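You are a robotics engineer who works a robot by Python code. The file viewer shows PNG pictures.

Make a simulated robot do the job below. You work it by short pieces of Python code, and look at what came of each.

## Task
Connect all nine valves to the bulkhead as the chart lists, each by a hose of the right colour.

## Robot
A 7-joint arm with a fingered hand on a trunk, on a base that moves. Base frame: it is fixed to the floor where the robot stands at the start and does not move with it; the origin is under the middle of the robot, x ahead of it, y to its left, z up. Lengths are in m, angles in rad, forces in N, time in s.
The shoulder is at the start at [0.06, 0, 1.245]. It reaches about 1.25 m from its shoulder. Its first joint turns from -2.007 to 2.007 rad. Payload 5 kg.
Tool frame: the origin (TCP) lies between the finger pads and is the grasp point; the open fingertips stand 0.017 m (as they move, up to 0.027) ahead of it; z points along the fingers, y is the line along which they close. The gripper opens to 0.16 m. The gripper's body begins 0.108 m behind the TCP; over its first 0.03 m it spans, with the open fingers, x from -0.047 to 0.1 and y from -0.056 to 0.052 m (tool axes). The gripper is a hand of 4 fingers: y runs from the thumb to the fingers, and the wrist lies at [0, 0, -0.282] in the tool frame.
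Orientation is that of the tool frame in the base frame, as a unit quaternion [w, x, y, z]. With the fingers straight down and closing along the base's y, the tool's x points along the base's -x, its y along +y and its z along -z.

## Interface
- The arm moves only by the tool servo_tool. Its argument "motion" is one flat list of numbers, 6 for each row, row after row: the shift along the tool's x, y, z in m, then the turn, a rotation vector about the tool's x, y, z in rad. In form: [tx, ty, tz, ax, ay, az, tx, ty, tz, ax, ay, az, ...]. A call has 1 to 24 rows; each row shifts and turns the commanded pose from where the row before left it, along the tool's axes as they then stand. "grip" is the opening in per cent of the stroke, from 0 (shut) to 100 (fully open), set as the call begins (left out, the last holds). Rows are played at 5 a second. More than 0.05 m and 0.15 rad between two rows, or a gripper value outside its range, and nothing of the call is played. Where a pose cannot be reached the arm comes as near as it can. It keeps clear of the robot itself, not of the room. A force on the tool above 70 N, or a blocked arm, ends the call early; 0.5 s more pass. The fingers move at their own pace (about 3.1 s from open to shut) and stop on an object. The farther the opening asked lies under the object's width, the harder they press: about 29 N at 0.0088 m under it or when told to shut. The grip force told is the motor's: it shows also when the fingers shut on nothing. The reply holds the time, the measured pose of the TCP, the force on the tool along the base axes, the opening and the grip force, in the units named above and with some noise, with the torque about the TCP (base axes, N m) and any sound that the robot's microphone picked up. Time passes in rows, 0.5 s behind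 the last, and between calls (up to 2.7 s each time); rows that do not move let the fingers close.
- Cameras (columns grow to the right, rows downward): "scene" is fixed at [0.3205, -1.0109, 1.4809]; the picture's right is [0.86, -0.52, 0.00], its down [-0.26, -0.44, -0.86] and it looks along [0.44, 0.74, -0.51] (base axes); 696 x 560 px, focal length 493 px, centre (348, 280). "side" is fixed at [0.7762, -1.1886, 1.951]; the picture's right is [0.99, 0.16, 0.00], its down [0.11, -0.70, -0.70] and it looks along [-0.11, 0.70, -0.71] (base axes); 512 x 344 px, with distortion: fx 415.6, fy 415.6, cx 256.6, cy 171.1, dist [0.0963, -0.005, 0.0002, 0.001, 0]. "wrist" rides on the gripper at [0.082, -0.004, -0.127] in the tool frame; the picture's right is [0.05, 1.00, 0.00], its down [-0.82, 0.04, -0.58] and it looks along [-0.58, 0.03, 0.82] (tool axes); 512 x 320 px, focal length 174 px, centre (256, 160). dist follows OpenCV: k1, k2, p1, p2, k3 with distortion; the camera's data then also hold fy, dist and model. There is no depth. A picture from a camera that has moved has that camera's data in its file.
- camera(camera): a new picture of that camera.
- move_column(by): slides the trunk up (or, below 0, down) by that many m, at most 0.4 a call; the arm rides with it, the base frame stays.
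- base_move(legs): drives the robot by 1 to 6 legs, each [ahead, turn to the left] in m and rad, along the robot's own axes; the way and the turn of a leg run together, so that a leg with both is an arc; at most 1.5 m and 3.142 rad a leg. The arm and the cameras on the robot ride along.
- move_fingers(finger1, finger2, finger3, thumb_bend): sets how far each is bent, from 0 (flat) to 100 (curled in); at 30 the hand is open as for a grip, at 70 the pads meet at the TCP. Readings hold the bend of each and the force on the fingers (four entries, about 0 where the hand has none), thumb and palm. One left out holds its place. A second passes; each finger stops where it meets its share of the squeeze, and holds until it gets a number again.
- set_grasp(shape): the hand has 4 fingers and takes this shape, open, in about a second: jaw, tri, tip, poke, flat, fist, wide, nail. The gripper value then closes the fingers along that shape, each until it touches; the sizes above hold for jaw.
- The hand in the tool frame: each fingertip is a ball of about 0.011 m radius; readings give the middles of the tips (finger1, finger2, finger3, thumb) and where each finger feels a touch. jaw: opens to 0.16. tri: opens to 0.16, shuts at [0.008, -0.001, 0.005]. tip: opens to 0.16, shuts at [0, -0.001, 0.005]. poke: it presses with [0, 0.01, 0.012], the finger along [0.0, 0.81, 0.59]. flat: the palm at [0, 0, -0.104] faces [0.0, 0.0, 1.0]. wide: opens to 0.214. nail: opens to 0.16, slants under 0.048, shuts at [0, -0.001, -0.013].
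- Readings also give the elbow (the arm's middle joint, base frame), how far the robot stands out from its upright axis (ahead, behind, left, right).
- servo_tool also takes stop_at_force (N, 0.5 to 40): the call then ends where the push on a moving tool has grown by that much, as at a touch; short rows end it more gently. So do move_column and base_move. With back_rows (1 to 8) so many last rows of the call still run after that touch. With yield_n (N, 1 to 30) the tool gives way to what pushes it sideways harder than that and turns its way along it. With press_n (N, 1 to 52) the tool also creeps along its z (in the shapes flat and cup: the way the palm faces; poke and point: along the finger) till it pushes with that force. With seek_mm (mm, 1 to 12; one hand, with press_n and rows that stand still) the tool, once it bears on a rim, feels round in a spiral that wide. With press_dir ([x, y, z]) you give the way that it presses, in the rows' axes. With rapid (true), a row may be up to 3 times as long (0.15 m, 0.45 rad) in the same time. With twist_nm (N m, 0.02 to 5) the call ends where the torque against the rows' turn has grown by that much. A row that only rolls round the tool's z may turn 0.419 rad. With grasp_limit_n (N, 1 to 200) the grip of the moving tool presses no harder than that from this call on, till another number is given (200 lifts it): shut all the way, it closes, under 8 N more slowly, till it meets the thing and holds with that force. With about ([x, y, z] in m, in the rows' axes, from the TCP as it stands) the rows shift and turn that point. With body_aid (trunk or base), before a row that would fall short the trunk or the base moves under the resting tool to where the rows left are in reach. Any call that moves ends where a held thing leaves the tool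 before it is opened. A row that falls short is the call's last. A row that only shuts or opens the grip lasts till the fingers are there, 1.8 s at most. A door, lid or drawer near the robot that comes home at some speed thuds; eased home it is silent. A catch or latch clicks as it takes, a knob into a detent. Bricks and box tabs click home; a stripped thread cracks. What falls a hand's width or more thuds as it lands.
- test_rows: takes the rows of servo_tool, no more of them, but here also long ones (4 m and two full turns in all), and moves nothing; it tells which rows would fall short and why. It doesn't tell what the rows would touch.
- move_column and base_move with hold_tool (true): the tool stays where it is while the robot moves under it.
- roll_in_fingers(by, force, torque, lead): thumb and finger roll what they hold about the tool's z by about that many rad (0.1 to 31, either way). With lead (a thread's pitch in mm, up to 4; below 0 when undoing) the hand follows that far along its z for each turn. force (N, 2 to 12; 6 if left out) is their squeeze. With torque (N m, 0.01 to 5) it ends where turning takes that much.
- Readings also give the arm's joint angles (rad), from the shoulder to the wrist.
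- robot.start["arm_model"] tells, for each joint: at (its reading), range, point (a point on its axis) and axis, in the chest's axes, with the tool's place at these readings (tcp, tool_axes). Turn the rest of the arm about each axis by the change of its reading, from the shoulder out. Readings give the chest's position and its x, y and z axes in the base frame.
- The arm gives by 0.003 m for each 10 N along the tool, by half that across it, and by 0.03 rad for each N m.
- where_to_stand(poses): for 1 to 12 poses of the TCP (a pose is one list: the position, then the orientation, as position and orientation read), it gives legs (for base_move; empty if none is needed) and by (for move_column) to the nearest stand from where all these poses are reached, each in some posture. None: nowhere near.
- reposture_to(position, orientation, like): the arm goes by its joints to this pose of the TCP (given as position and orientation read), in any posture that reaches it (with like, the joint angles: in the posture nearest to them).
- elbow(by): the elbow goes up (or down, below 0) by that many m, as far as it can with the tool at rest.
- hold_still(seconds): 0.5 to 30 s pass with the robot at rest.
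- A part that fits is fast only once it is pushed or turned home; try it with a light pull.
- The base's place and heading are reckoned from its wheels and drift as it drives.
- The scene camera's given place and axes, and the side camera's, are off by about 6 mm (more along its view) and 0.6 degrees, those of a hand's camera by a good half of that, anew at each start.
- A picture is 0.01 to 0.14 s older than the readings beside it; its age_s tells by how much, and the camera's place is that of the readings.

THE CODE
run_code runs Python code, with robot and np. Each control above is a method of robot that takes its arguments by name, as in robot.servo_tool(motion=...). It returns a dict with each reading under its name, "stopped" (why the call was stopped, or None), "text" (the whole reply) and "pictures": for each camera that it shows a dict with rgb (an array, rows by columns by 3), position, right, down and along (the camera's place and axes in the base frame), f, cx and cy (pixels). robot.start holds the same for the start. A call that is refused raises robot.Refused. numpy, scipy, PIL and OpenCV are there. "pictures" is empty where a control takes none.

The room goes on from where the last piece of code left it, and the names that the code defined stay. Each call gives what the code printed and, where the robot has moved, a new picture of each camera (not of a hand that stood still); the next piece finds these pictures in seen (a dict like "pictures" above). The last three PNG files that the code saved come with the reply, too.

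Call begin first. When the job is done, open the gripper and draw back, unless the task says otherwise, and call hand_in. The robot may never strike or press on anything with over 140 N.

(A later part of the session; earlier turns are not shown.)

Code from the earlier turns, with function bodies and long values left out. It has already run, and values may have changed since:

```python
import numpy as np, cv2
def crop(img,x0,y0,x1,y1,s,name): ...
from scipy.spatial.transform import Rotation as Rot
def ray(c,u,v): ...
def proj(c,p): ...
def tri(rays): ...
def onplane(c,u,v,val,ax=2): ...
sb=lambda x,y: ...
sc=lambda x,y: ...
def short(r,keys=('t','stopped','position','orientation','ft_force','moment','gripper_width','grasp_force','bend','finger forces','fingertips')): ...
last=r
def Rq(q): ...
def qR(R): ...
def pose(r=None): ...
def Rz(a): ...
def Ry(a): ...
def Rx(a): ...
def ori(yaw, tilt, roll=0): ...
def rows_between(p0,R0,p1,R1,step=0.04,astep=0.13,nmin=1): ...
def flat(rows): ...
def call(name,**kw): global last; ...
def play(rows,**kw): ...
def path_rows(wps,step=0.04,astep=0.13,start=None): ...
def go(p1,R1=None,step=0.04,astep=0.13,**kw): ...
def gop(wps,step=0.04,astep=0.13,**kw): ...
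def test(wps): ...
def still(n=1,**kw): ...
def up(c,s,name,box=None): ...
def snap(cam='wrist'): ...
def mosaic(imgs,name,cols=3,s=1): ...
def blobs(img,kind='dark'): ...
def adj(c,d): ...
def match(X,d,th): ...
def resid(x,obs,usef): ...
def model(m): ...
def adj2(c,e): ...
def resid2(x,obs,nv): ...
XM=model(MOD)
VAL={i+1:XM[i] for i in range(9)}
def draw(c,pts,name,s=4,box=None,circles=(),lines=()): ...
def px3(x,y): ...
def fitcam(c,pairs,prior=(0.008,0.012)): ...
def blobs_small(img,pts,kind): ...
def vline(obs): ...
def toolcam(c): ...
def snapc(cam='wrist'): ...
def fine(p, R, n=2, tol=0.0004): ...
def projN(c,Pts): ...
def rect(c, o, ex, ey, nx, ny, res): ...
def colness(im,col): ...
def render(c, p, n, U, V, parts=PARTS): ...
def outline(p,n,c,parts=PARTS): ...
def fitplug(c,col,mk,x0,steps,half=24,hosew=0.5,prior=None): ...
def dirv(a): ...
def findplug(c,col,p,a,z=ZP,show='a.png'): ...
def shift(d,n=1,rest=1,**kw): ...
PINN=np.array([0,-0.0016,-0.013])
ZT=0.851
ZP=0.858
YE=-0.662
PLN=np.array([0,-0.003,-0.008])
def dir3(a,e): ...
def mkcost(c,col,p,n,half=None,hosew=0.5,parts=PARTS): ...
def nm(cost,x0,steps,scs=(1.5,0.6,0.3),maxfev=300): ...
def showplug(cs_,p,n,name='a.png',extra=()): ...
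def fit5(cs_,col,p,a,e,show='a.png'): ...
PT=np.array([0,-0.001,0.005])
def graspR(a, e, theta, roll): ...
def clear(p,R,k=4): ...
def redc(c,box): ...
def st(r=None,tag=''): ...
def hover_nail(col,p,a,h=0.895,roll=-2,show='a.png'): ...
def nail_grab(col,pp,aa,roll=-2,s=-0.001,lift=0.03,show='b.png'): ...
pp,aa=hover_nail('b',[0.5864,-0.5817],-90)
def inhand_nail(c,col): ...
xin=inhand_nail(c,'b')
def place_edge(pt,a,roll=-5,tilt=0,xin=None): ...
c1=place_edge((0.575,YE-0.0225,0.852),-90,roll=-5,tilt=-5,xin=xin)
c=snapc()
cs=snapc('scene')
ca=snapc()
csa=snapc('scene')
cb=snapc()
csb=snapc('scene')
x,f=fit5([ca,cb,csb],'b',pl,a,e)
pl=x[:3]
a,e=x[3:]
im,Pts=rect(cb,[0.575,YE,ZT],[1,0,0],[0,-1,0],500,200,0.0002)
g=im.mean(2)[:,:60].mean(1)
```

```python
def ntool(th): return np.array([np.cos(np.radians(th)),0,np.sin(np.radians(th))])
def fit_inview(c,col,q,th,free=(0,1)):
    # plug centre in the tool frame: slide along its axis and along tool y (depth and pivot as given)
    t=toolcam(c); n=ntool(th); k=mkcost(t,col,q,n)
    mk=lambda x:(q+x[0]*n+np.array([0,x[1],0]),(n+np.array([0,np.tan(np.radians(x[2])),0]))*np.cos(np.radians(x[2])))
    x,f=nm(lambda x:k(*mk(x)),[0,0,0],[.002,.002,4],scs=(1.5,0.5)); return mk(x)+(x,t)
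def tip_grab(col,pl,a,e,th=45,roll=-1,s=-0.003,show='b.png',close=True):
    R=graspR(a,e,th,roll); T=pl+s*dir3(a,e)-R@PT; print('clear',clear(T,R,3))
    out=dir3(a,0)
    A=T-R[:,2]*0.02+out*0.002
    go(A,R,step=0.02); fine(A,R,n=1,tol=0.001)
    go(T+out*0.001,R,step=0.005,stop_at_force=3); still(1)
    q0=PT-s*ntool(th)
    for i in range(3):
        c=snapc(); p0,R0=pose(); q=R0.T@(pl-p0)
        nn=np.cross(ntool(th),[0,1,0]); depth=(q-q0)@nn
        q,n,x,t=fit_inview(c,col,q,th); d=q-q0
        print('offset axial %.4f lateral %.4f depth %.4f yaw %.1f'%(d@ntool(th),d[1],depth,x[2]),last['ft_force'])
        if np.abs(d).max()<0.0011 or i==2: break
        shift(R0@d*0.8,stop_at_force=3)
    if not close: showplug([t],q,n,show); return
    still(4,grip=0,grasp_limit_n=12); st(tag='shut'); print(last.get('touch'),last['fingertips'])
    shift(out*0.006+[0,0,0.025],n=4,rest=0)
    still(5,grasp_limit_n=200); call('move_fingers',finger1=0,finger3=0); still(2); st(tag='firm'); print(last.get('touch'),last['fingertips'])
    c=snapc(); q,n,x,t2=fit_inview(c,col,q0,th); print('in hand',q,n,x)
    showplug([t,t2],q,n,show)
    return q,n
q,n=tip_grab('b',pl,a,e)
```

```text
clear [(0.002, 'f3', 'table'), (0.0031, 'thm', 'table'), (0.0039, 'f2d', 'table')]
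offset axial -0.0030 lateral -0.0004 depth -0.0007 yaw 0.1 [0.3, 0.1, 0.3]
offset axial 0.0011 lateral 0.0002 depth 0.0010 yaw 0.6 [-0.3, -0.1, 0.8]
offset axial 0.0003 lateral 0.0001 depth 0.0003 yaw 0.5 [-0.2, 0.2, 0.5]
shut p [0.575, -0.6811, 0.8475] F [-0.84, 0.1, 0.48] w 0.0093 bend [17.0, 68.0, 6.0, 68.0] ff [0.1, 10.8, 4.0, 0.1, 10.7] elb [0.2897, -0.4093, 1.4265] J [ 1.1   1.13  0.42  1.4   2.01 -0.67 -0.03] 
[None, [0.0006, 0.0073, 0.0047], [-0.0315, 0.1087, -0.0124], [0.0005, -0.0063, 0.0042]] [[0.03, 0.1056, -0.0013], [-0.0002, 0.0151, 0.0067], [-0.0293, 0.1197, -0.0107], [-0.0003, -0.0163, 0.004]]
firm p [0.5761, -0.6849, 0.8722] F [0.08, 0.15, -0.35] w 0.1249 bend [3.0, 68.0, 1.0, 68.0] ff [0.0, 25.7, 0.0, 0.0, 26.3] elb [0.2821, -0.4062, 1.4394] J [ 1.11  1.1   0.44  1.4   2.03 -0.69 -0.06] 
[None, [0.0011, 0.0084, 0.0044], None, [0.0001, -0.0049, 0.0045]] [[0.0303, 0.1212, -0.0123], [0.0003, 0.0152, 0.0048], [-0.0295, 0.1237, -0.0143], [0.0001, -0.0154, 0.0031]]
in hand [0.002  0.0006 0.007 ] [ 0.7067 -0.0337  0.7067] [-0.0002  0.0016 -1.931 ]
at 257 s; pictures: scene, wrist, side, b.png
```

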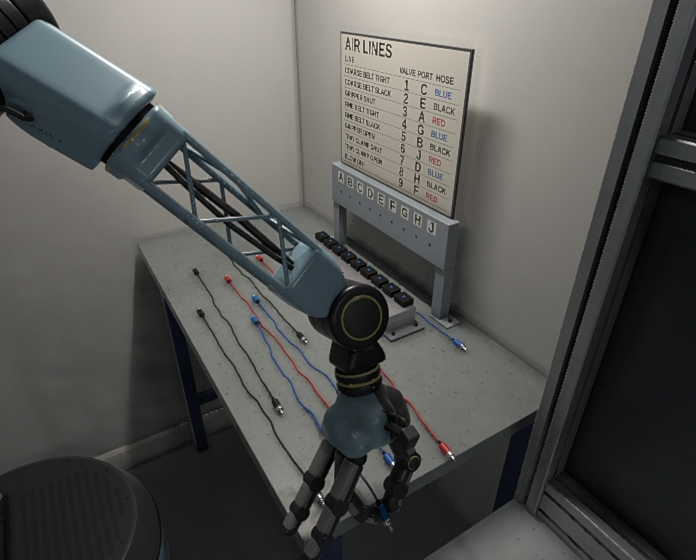

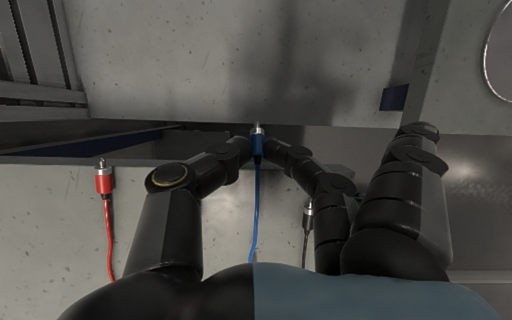

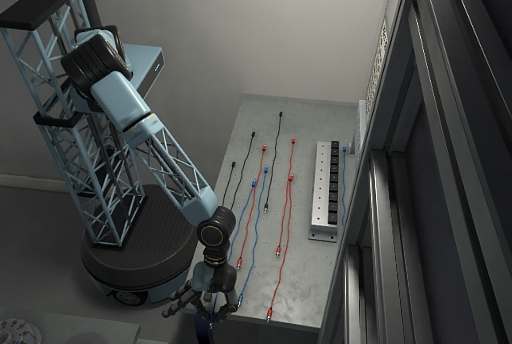

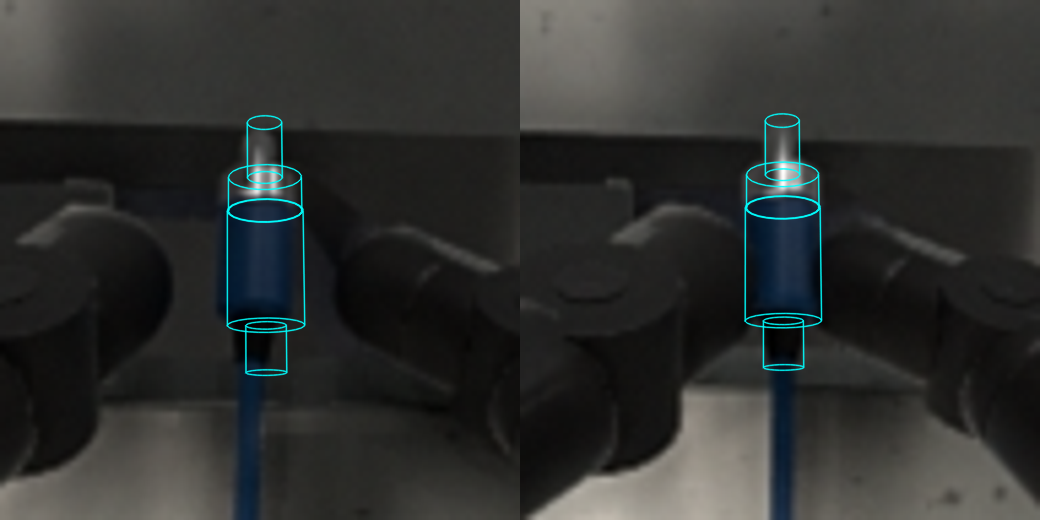

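```python
TH=45; Q=q.copy(); N=n.copy()
def wp(pos,yaw,pitch,roll=0):
    R=graspR(yaw,pitch,TH,roll); return (np.array(pos)-R@Q,R)
W=[wp((0.578,-0.66,0.97),-90,-24),wp((0.585,-0.56,1.12),-90,-30),wp((0.59,-0.44,1.24),-90,-35),wp((0.59,-0.36,1.36),-90,-35)]
print(test(W))
r=gop(W,step=0.02); still(3); st()
cs=snapc('scene'); up(cs,3,'a.png',(130,0,500,420))
```

```text
every row is in reach
fingertips at the last pose, as now bent (base frame): [[0.47, -0.382, 1.382], [0.576, -0.356, 1.36], [0.467, -0.323, 1.373], [0.606, -0.356, 1.362]]
 p [0.591, -0.356, 1.3647] F [0.14, 0.17, -0.68] w 0.1248 bend [3.0, 68.0, 1.0, 68.0] ff [0.0, 25.6, 0.0, 0.1, 25.9] elb [0.1526, -0.1691, 1.705] J [ 1.24  0.34  0.93  1.6   2.68 -1.3  -0.23]
at 266 s; pictures: scene, wrist, side, a.png
```

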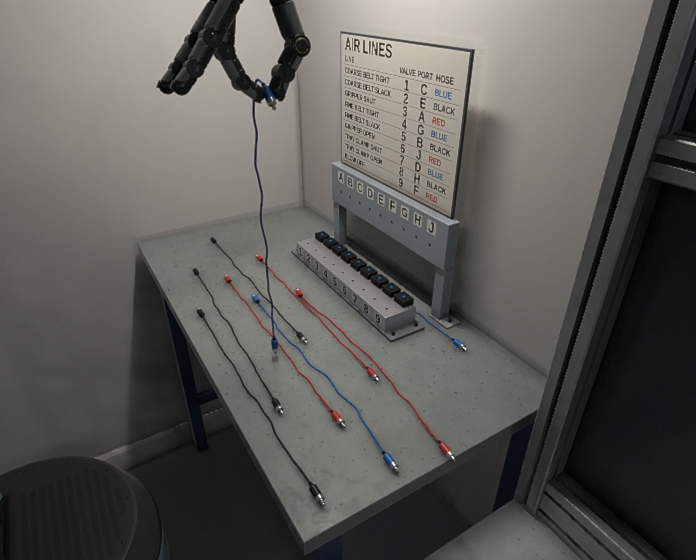

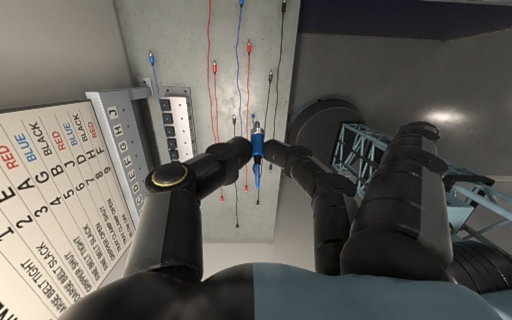

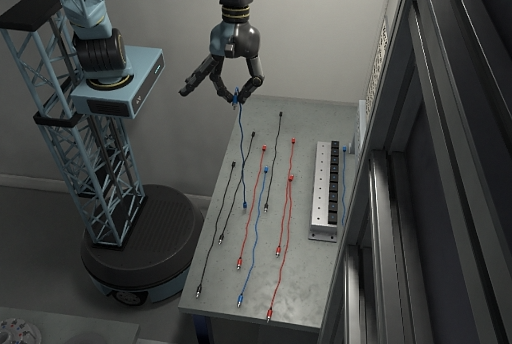

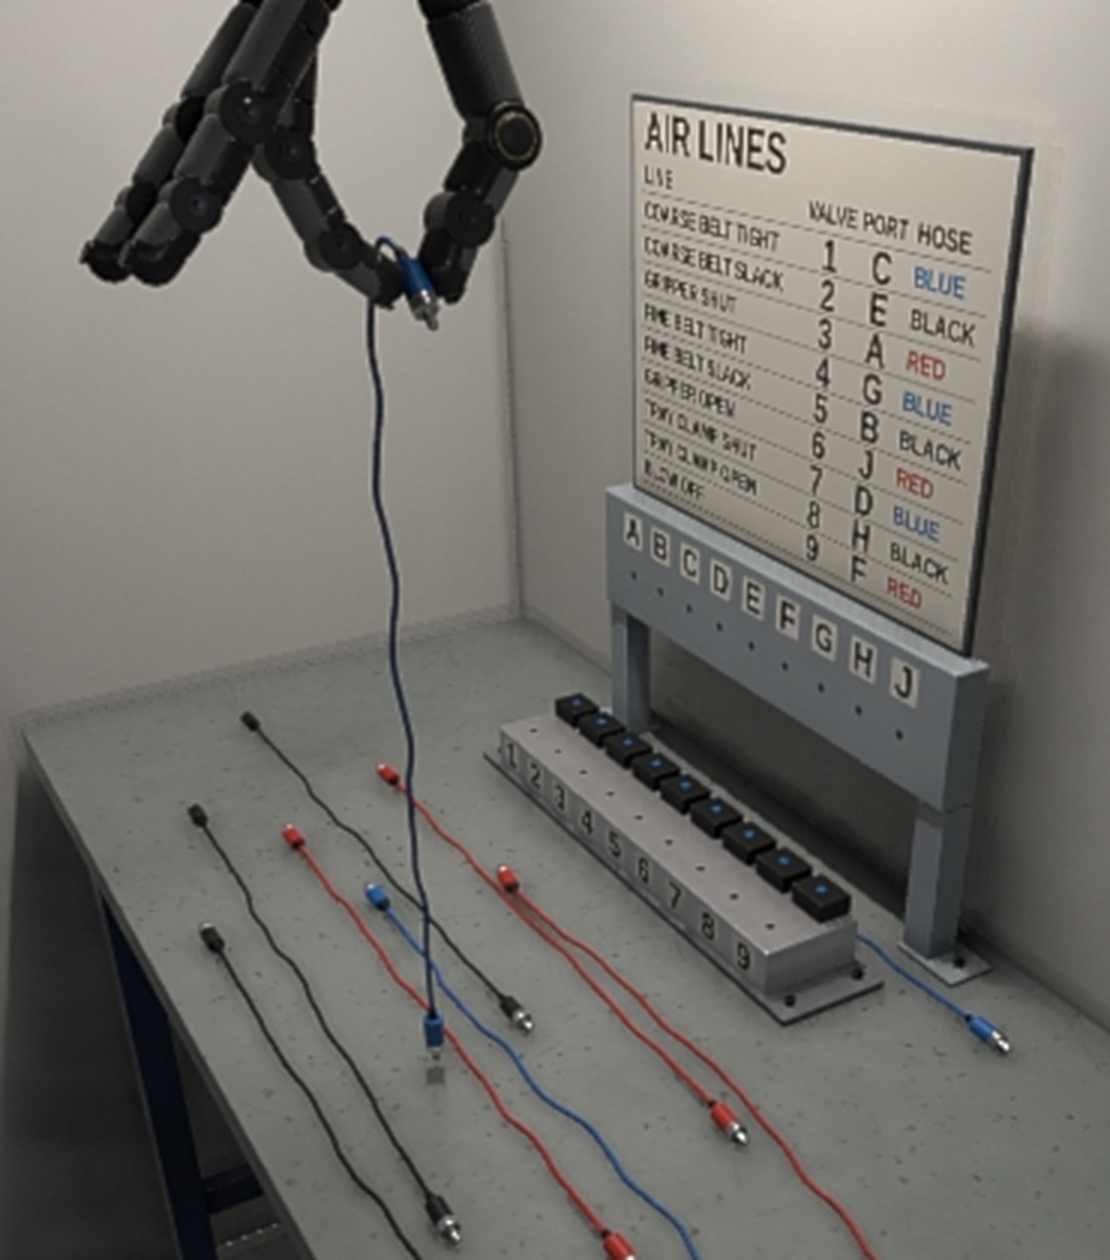

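```python
W=[wp((0.59,-0.30,1.40),-80,-35),wp((0.59,0.0,1.40),-40,-35),wp((0.585,0.155,1.39),-25,-35)]
print(test(W))
r=gop(W[:2],step=0.025); st()
r=gop(W[2:],step=0.02); still(8); st()
W=[wp((0.595,0.15,1.34),-25,-35),wp((0.66,0.125,1.28),-25,-40),wp((0.73,0.09,1.17),-30,-45)]
print(test(W))
r=gop(W,step=0.015); still(3); st()
cs=snapc('scene'); up(cs,3.5,'a.png',(130,0,480,340))
```

```text
every row is in reach
fingertips at the last pose, as now bent (base frame): [[0.556, 0.036, 1.413], [0.577, 0.144, 1.392], [0.501, 0.059, 1.405], [0.589, 0.171, 1.394]]
 p [0.5884, 0.0041, 1.4069] F [0.0, -0.2, -1.6] w 0.1248 bend [3.0, 69.0, 1.0, 68.0] ff [0.0, 25.2, 0.1, 0.0, 25.6] elb [0.1276, -0.1563, 1.7157] J [ 1.4   0.36  1.79  1.82  2.63 -1.35 -0.39] 
 p [0.5826, 0.1552, 1.3967] F [-0.1, -0.19, -0.47] w 0.1248 bend [3.0, 69.0, 1.0, 68.0] ff [0.1, 25.4, 0.1, 0.0, 25.6] elb [0.2015, -0.1426, 1.7025] J [ 1.    0.42  1.72  1.8   2.55 -1.36 -0.3 ] 
every row is in reach
fingertips at the last pose, as now bent (base frame): [[0.694, -0.028, 1.188], [0.721, 0.079, 1.172], [0.64, -0.001, 1.192], [0.736, 0.105, 1.173]]
 p [0.7287, 0.0911, 1.1766] F [0.18, 0.14, 0.03] w 0.1245 bend [3.0, 69.0, 1.0, 68.0] ff [0.0, 25.3, 0.1, 0.0, 25.5] elb [0.3855, -0.193, 1.5781] J [ 0.64  0.82  1.22  1.67  2.34 -1.25 -0.28]
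at 282 s; pictures: scene, wrist, side, a.png
```

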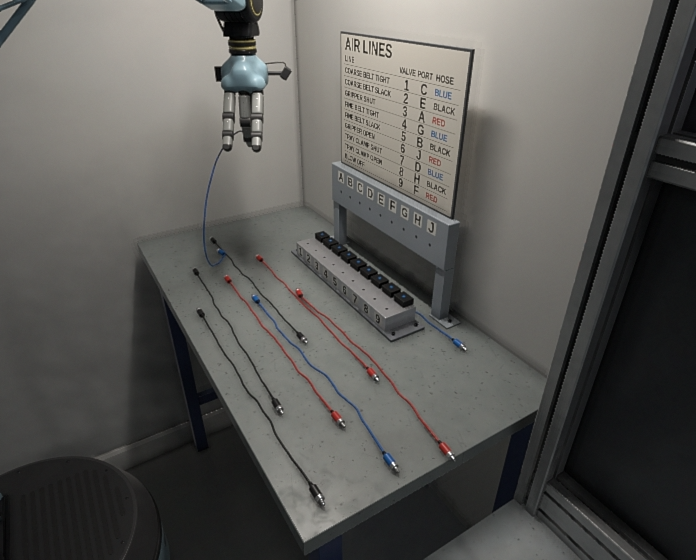

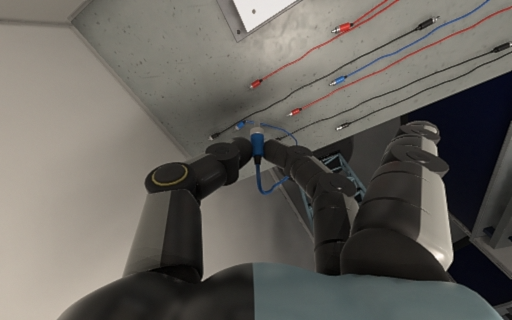

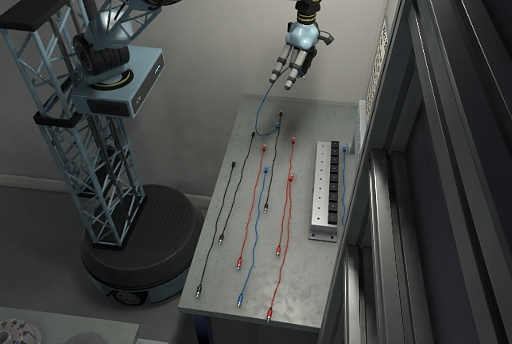

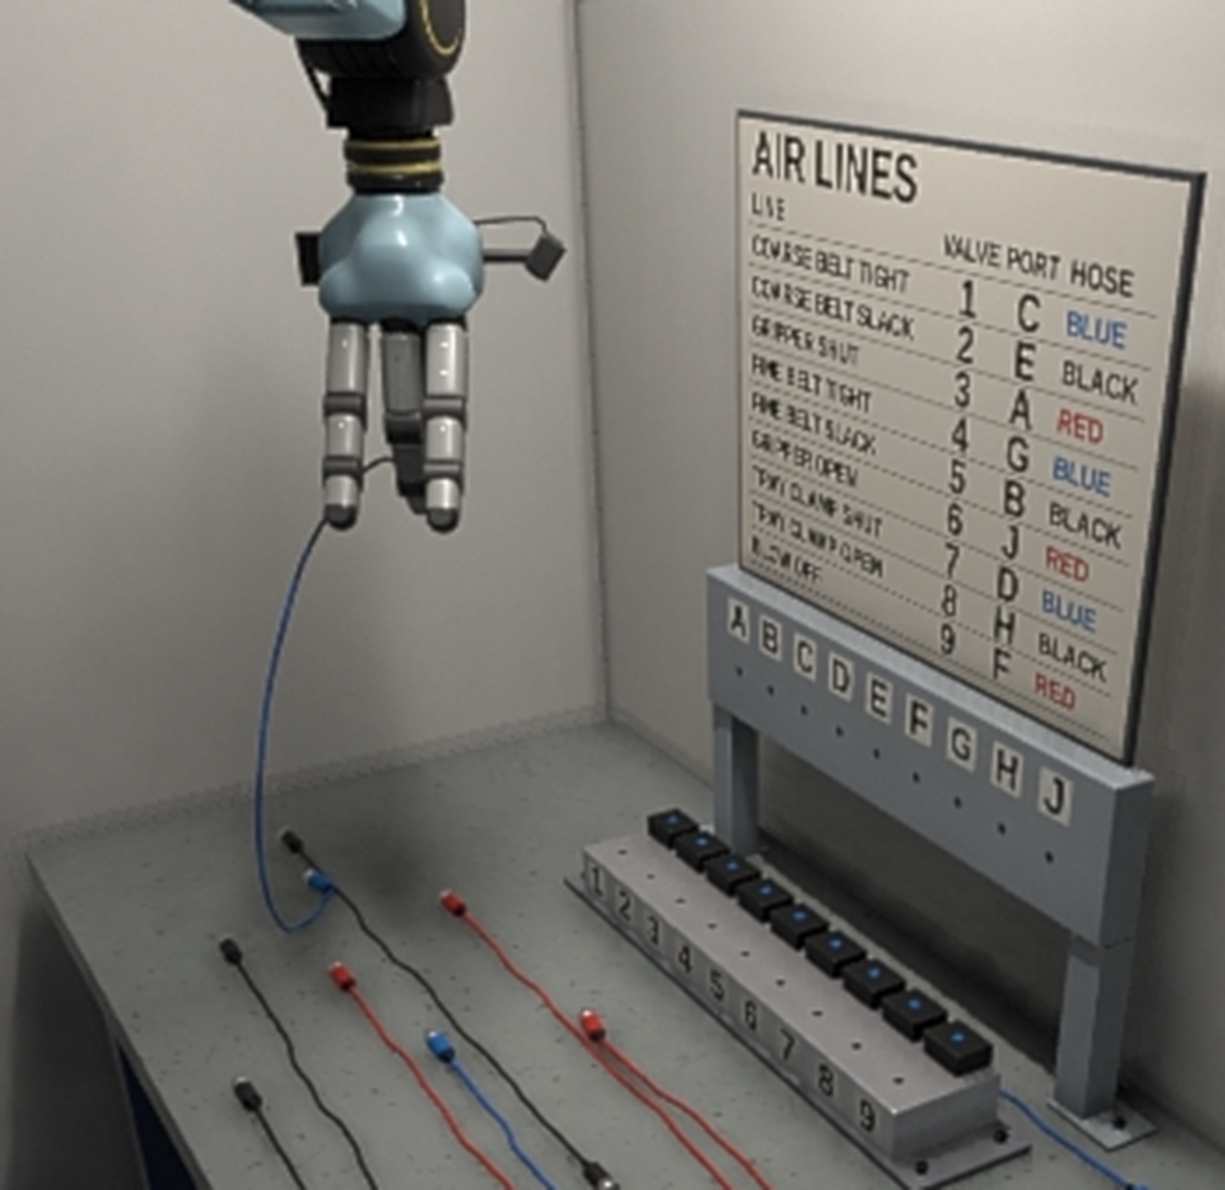

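```python
def alignR(R,n_t,target):
    v=R@n_t; ax=np.cross(v,target); s=np.linalg.norm(ax)
    return R if s<1e-9 else Rot.from_rotvec(ax/s*np.arctan2(s,v@target)).as_matrix()@R
DOWN=np.array([0,0,-1.])
def valve_pose(k,h,yaw=-105):
    R=alignR(graspR(yaw,-90,TH,0),N,DOWN); return VAL[k]+[0,0,0.026+h]-R@Q,R
print(clear(*valve_pose(1,-0.010),k=6))
W=[wp((0.77,0.06,1.07),-65,-65),wp((0.81,0.045,1.0),-95,-85),valve_pose(1,0.03)]
print(test(W)); print([clear(*w,k=1) for w in W])
r=gop(W,step=0.015,astep=0.08); still(2); st()
r=go(*valve_pose(1,0.012),step=0.01); r=fine(*valve_pose(1,0.012),n=1); st()
c=snapc(); cs=snapc('scene'); cd=snapc('side')
p0,R0=pose()
draw(c,list(XM),'a.png',6,(130,60,390,240),lines=outline(p0+R0@Q,R0@N,c))
draw(cs,[VAL[1]],'b.png',8,(230,170,370,300),lines=outline(p0+R0@Q,R0@N,cs))
```

```text
[(-0.009, 'th', 'coil'), (-0.0029, 'thm', 'coil'), (0.0044, 'thd', 'coil'), (0.0056, 'th', 'block'), (0.008, 'f2', 'block'), (0.0131, 'thm', 'block')]
every row is in reach
fingertips at the last pose, as now bent (base frame): [[0.713, 0.04, 0.95], [0.825, 0.044, 0.956], [0.721, 0.078, 0.995], [0.852, 0.035, 0.957]]
[[(0.0814, 'wr', 'chart')], [(0.0554, 'thp', 'bulk')], [(0.0297, 'th', 'coil')]]
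 p [0.8379, 0.0357, 0.9598] F [-0.03, -0.19, -0.23] w 0.1245 bend [3.0, 69.0, 1.0, 68.0] ff [0.0, 25.3, 0.0, 0.0, 25.6] elb [0.4018, -0.3669, 1.293] J [ 0.9   1.45  1.25  1.52  2.48 -0.8   0.43] 
 p [0.8379, 0.0341, 0.9433] F [-0.9, -0.4, -0.3] w 0.1245 bend [3.0, 69.0, 1.0, 68.0] ff [0.0, 25.3, 0.0, 0.0, 25.6] elb [0.4032, -0.365, 1.2828] J [ 0.9   1.47  1.24  1.52  2.47 -0.78  0.42]
at 288 s; pictures: scene, wrist, side, a.png, b.png
```

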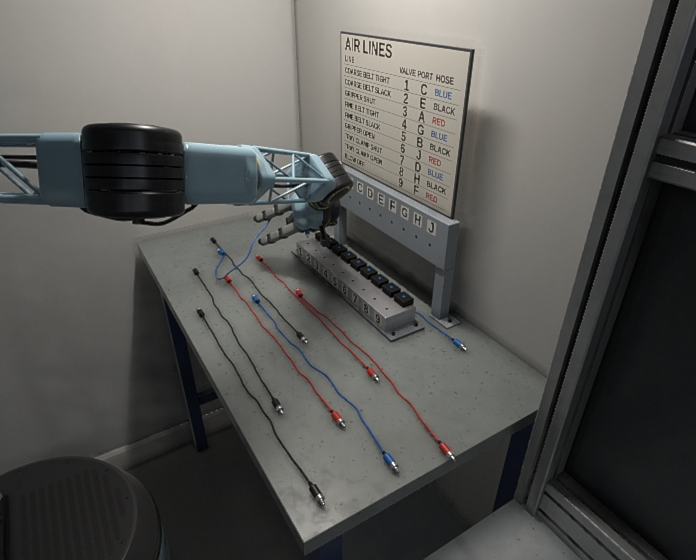

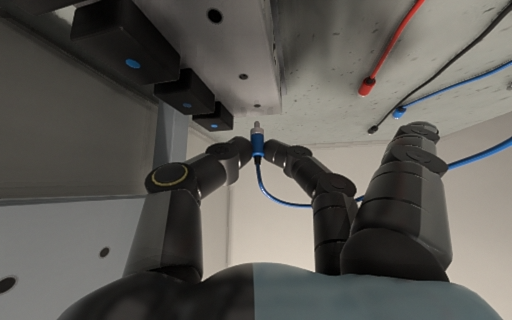

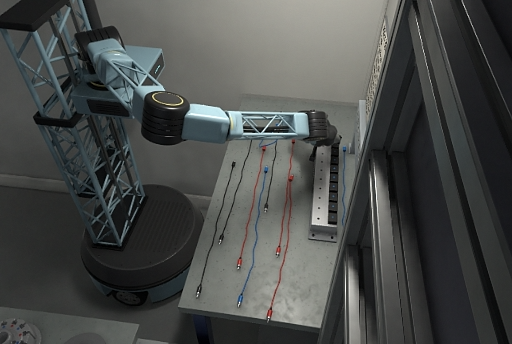

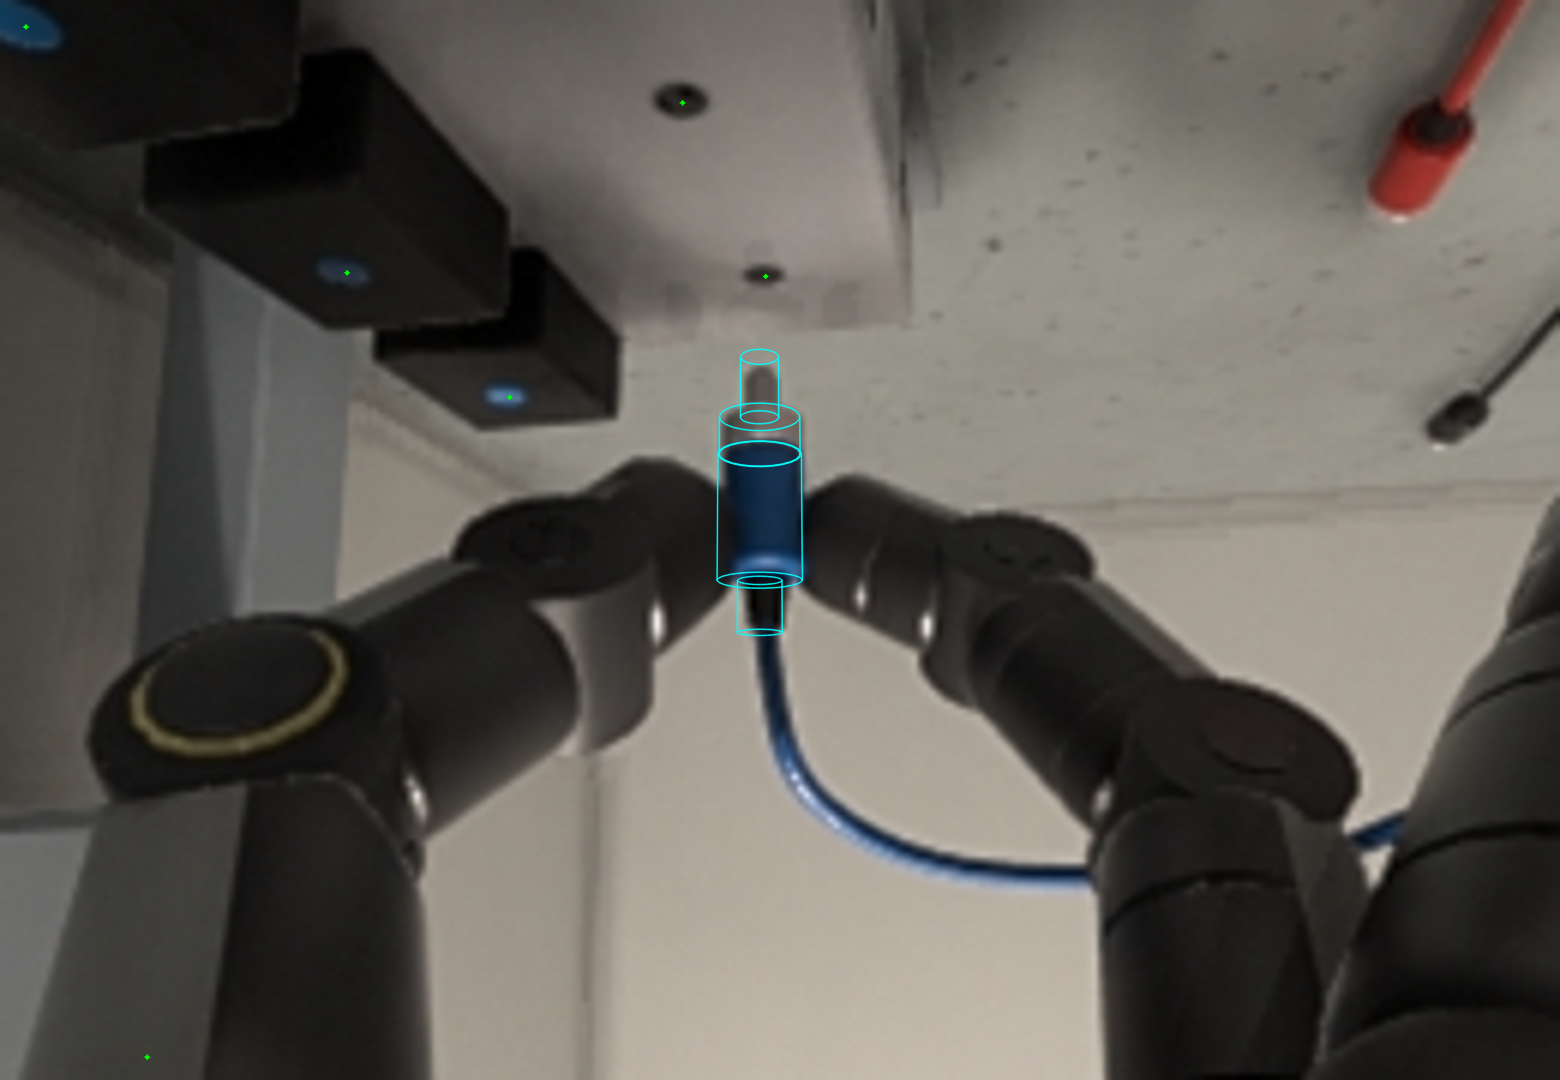

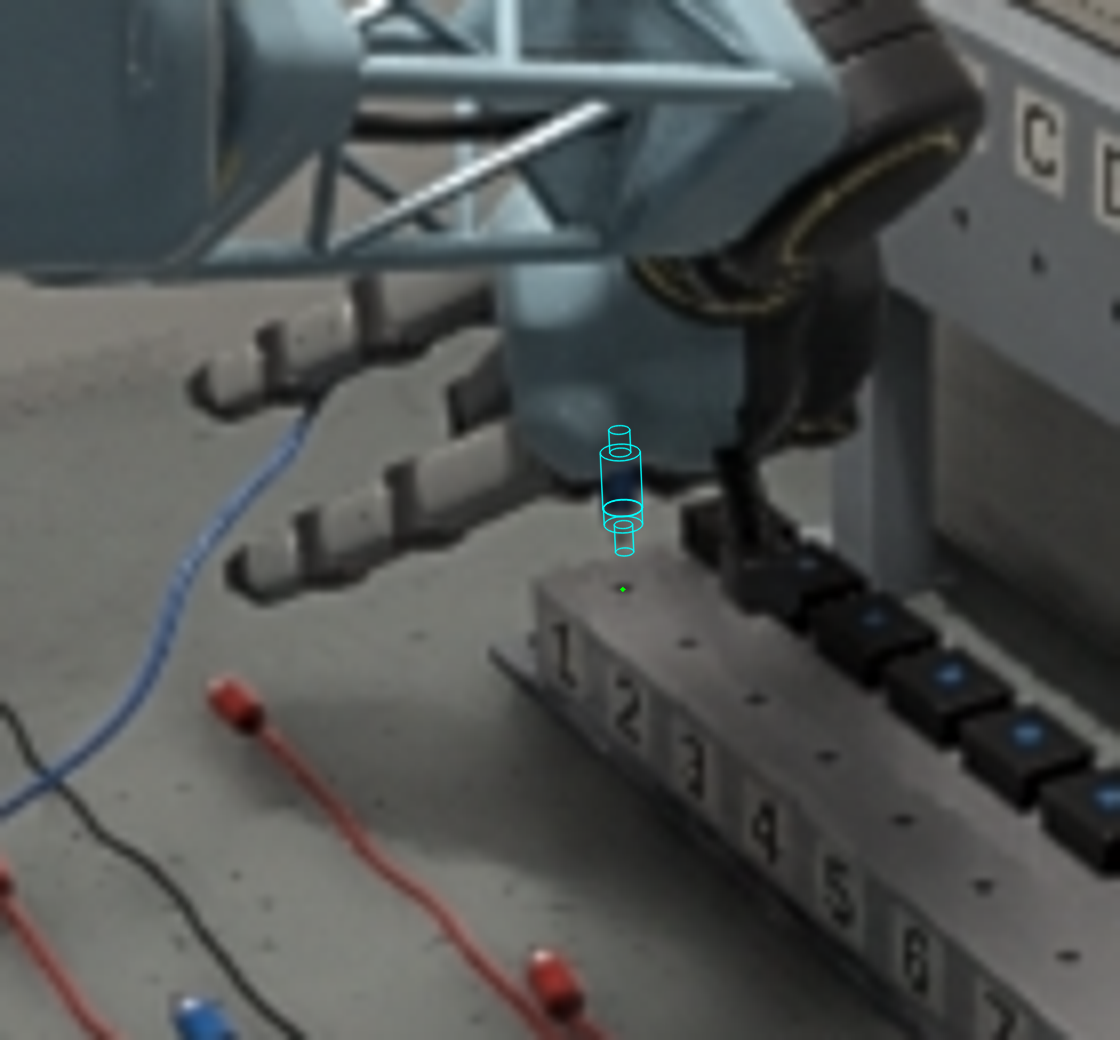

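```python
def tipos():
    p0,R0=pose(); return p0+R0@(Q+0.026*N)
print(tipos()-VAL[1])
e=VAL[1]-tipos(); e[2]=0
r=shift(e+[0,0,-0.008],n=2); print(tipos()-VAL[1])
e=VAL[1]-tipos(); e[2]=0
r=shift(e*0.5+[0,0,-0.016],n=12,rest=0,stop_at_force=4); print(r['text']); print(tipos()-VAL[1])
r=still(2); st()
c=snapc(); cs=snapc('scene'); p0,R0=pose()
draw(c,list(XM),'a.png',10,(200,90,320,190))
draw(cs,[VAL[1]],'b.png',12,(270,205,350,270))
```

```text
[ 0.0008 -0.0009  0.014 ]
[-0.0014 -0.001   0.0064]
STOPPED stopped in row 8: the force on the tool changed by as much as was asked; the commanded pose now lies on the row's line, as far along as the tool got
t: 291.2
position: [0.8359, 0.0345, 0.9281]
orientation: [0.296, -0.557, 0.736, 0.246]
ft_force: [-0.5, -0.2, 0.9]
moment: [0.01, 0.0, 0.01]
gripper_width: 0.1244
grasp_force: 25.8
shape: fingers
bend: [3.0, 68.0, 1.0, 68.0]
finger forces: [0.1, 26.3, 0.0, 0.1, 26.2, 0.1]
fingertips: [[0.03, 0.1215, -0.0114], [0.0001, 0.0155, 0.0048], [-0.03, 0.1249, -0.015], [0.0006, -0.0141, 0.0029]]
touch: [-, [0.0012, 0.0083, 0.0033], -, [-0.0004, -0.0051, 0.0042]]
joint angles: [0.899, 1.485, 1.23, 1.515, 2.456, -0.77, 0.415]
elbow: [0.4017, -0.3664, 1.2742]
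joints allow a turn about the tool's z of: [2.793, -3.142]
trunk travel left (down, up): [-0.6, 0.39]
robot x, y, heading: [-0.0006, -0.0038, -0.002]
stands out: [0.903, 0.31, 0.35, 0.456]
chest position: [0.0011, 0.0008, 1.2443]
chest axes: [[1.0, 0.0, 0.0], [0.0, 1.0, 0.0001], [0.0, -0.0001, 1.0]]
stopped in row 8: the force on the tool changed by as much as was asked; the commanded pose now lies on the row's line, as far along as the tool got
[-0.0012 -0.0005 -0.0012]
 p [0.8359, 0.0345, 0.9281] F [-0.45, 0.04, 1.47] w 0.1244 bend [3.0, 68.0, 1.0, 68.0] ff [0.0, 26.1, 0.0, 0.1, 26.4] elb [0.4017, -0.3664, 1.2742] J [ 0.9   1.48  1.23  1.52  2.46 -0.77  0.42]
at 292 s; pictures: scene, wrist, side, a.png, b.png
```

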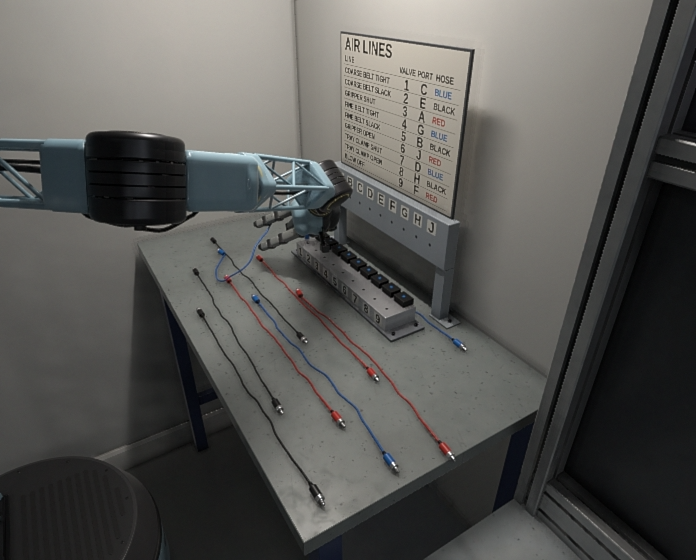

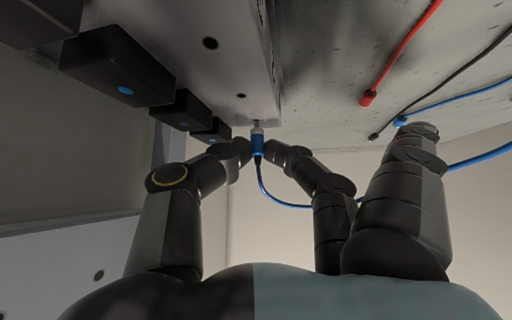

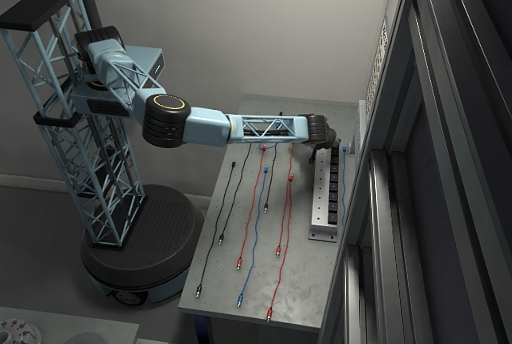

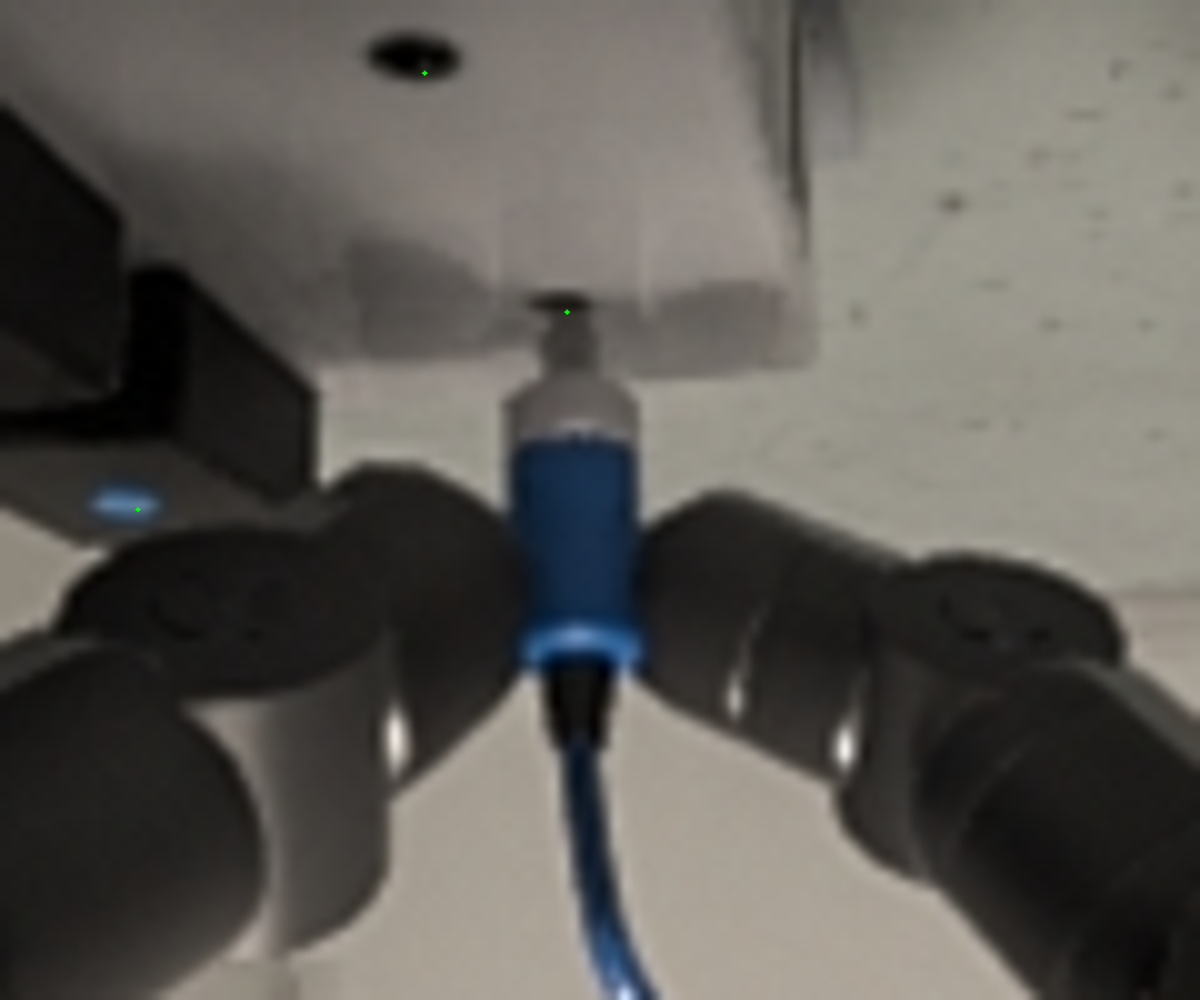

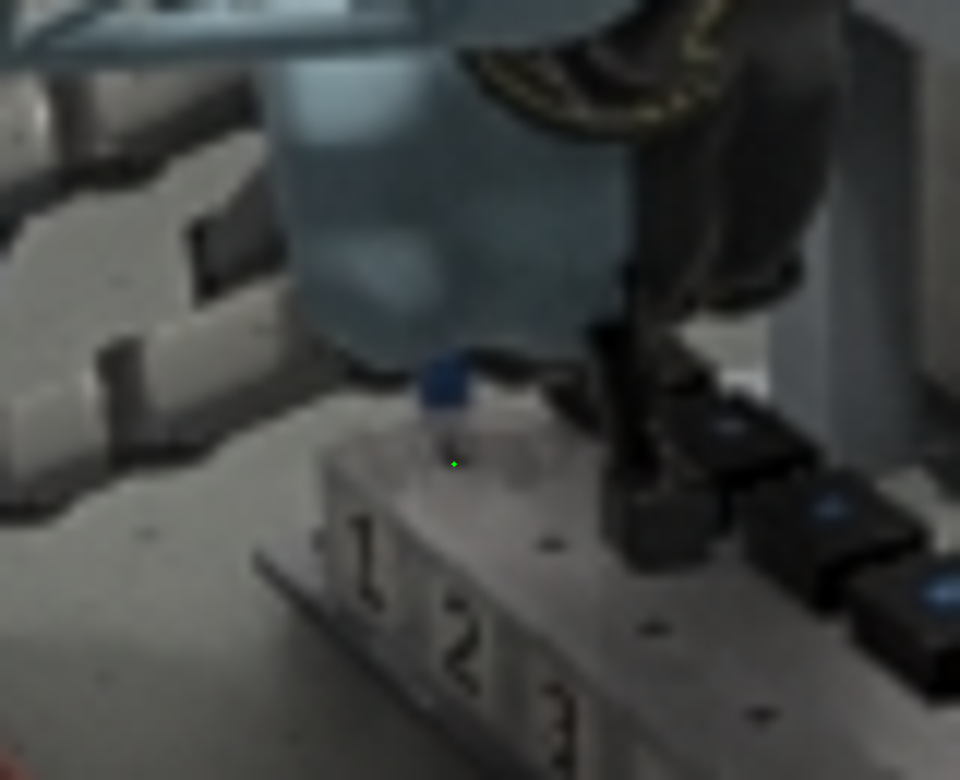

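```python
def tl(v): return [float(a) for a in pose()[1].T@np.array(v,float)]
r=still(10,press_n=15,press_dir=tl(DOWN),seek_mm=4); print(r['text']); print(tipos()-VAL[1])
c=snapc(); cs=snapc('scene'); p0,R0=pose()
draw(c,list(XM),'a.png',10,(200,90,320,190))
draw(cs,[VAL[1]],'b.png',12,(270,205,350,270))
```

```text
t: 308.6
position: [0.8365, 0.03, 0.9232]
orientation: [0.289, -0.557, 0.738, 0.247]
ft_force: [5.1, 2.6, 3.4]
mean force: [-0.13, 0.47, 5.5]
moment: [-0.01, -0.09, -0.01]
gripper_width: 0.1244
grasp_force: 27.5
shape: fingers
bend: [3.0, 68.0, 1.0, 68.0]
finger forces: [0.0, 25.7, 0.1, 0.1, 29.9, 0.0]
fingertips: [[0.03, 0.1215, -0.0114], [-0.0004, 0.0141, 0.0052], [-0.03, 0.1249, -0.015], [0.0006, -0.0141, 0.0029]]
touch: [-, [0.0005, 0.0066, 0.0045], -, [0.0003, -0.0048, 0.0041]]
joint angles: [0.901, 1.496, 1.234, 1.506, 2.443, -0.785, 0.422]
elbow: [0.4005, -0.3688, 1.265]
joints allow a turn about the tool's z of: [2.793, -2.967]
the tool went since the first touch: [-0.001, -0.0035, -0.0047]
trunk travel left (down, up): [-0.6, 0.39]
robot x, y, heading: [-0.0005, -0.0038, -0.002]
stands out: [0.903, 0.31, 0.35, 0.456]
chest position: [0.0013, 0.0009, 1.2442]
chest axes: [[1.0, 0.0001, -0.0002], [-0.0001, 1.0, 0.0], [0.0002, 0.0, 1.0]]
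[-0.001  -0.0052 -0.0061]
at 309 s; pictures: scene, wrist, side, a.png, b.png
```

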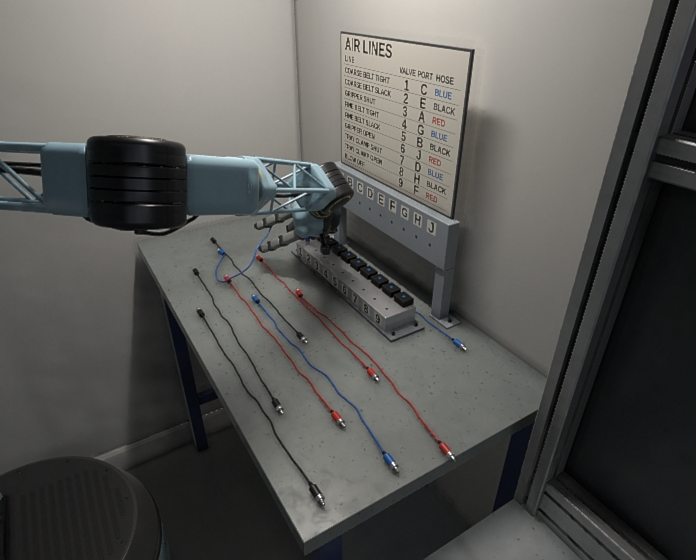

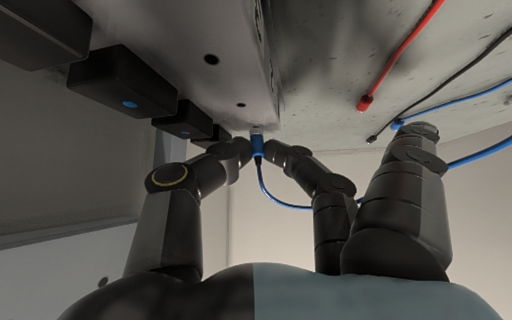

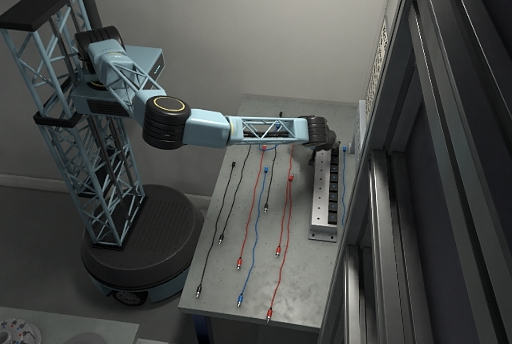

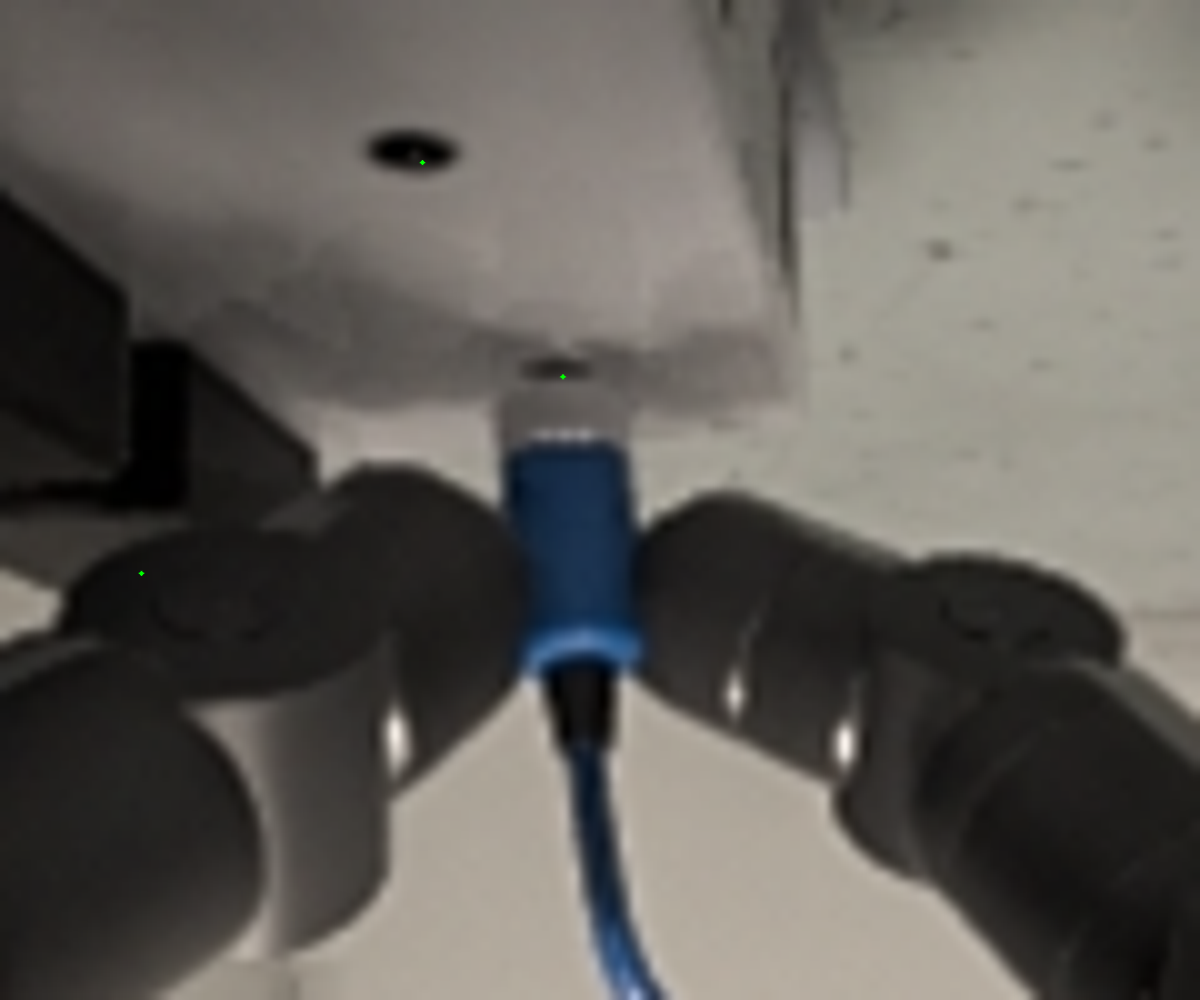

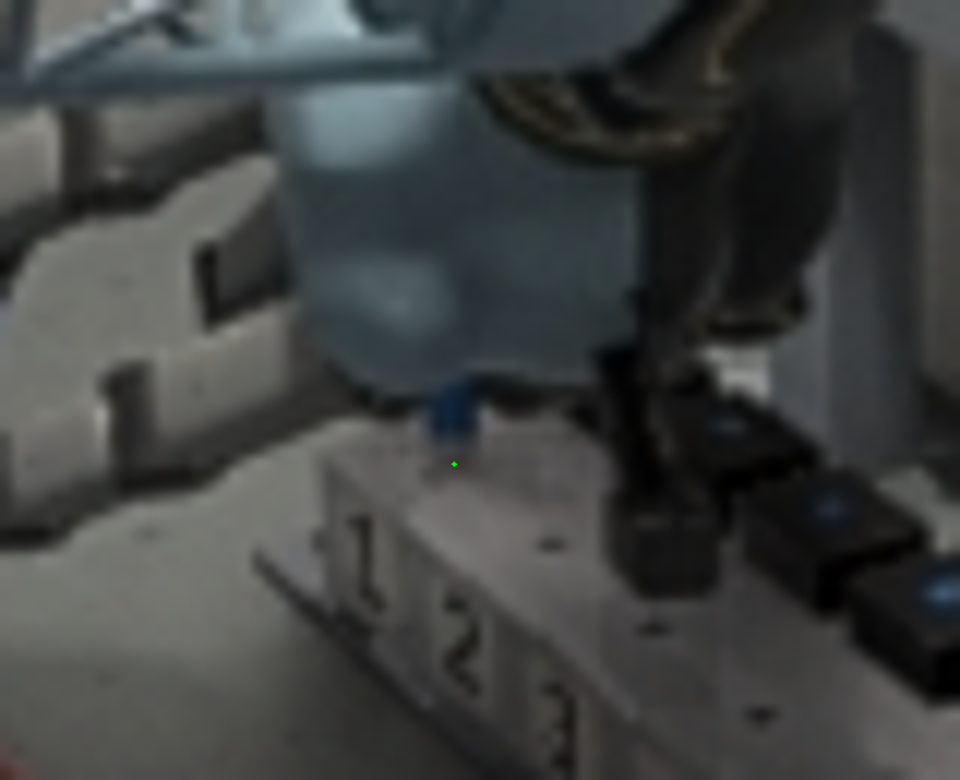

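```python
r=still(3); st(); print(r['moment'])
F=np.array(r['mean force'])
for i in range(4):
    d=np.clip(F*0.0003,-0.0015,0.0015); d[2]=0
    shift(d,rest=3); F=np.array(last['mean force']); print(tipos()-VAL[1],F,last['moment'])
    if np.linalg.norm(F[:2])<1: break
```

```text
p [0.8365, 0.0299, 0.9232] F [5.54, 2.38, 3.57] w 0.1244 bend [3.0, 68.0, 1.0, 68.0] ff [0.0, 25.8, 0.1, 0.1, 29.9] elb [0.4005, -0.3688, 1.265] J [ 0.9   1.5   1.23  1.51  2.44 -0.78  0.42] 
[0.01, -0.09, 0.0]
[-0.0006 -0.0052 -0.0061] [3.8  1.91 3.54] [0.01, -0.05, 0.03]
[-0.0026 -0.0041 -0.0061] [0.63 1.84 3.94] [0.0, -0.02, 0.0]
[-0.0026 -0.0038 -0.0061] [0.92 0.43 3.17] [-0.01, -0.03, -0.02]
[-0.0026 -0.0038 -0.0061] [0.83 0.53 3.5 ] [0.02, -0.02, -0.04]
at 313 s; pictures: scene, wrist, side
```

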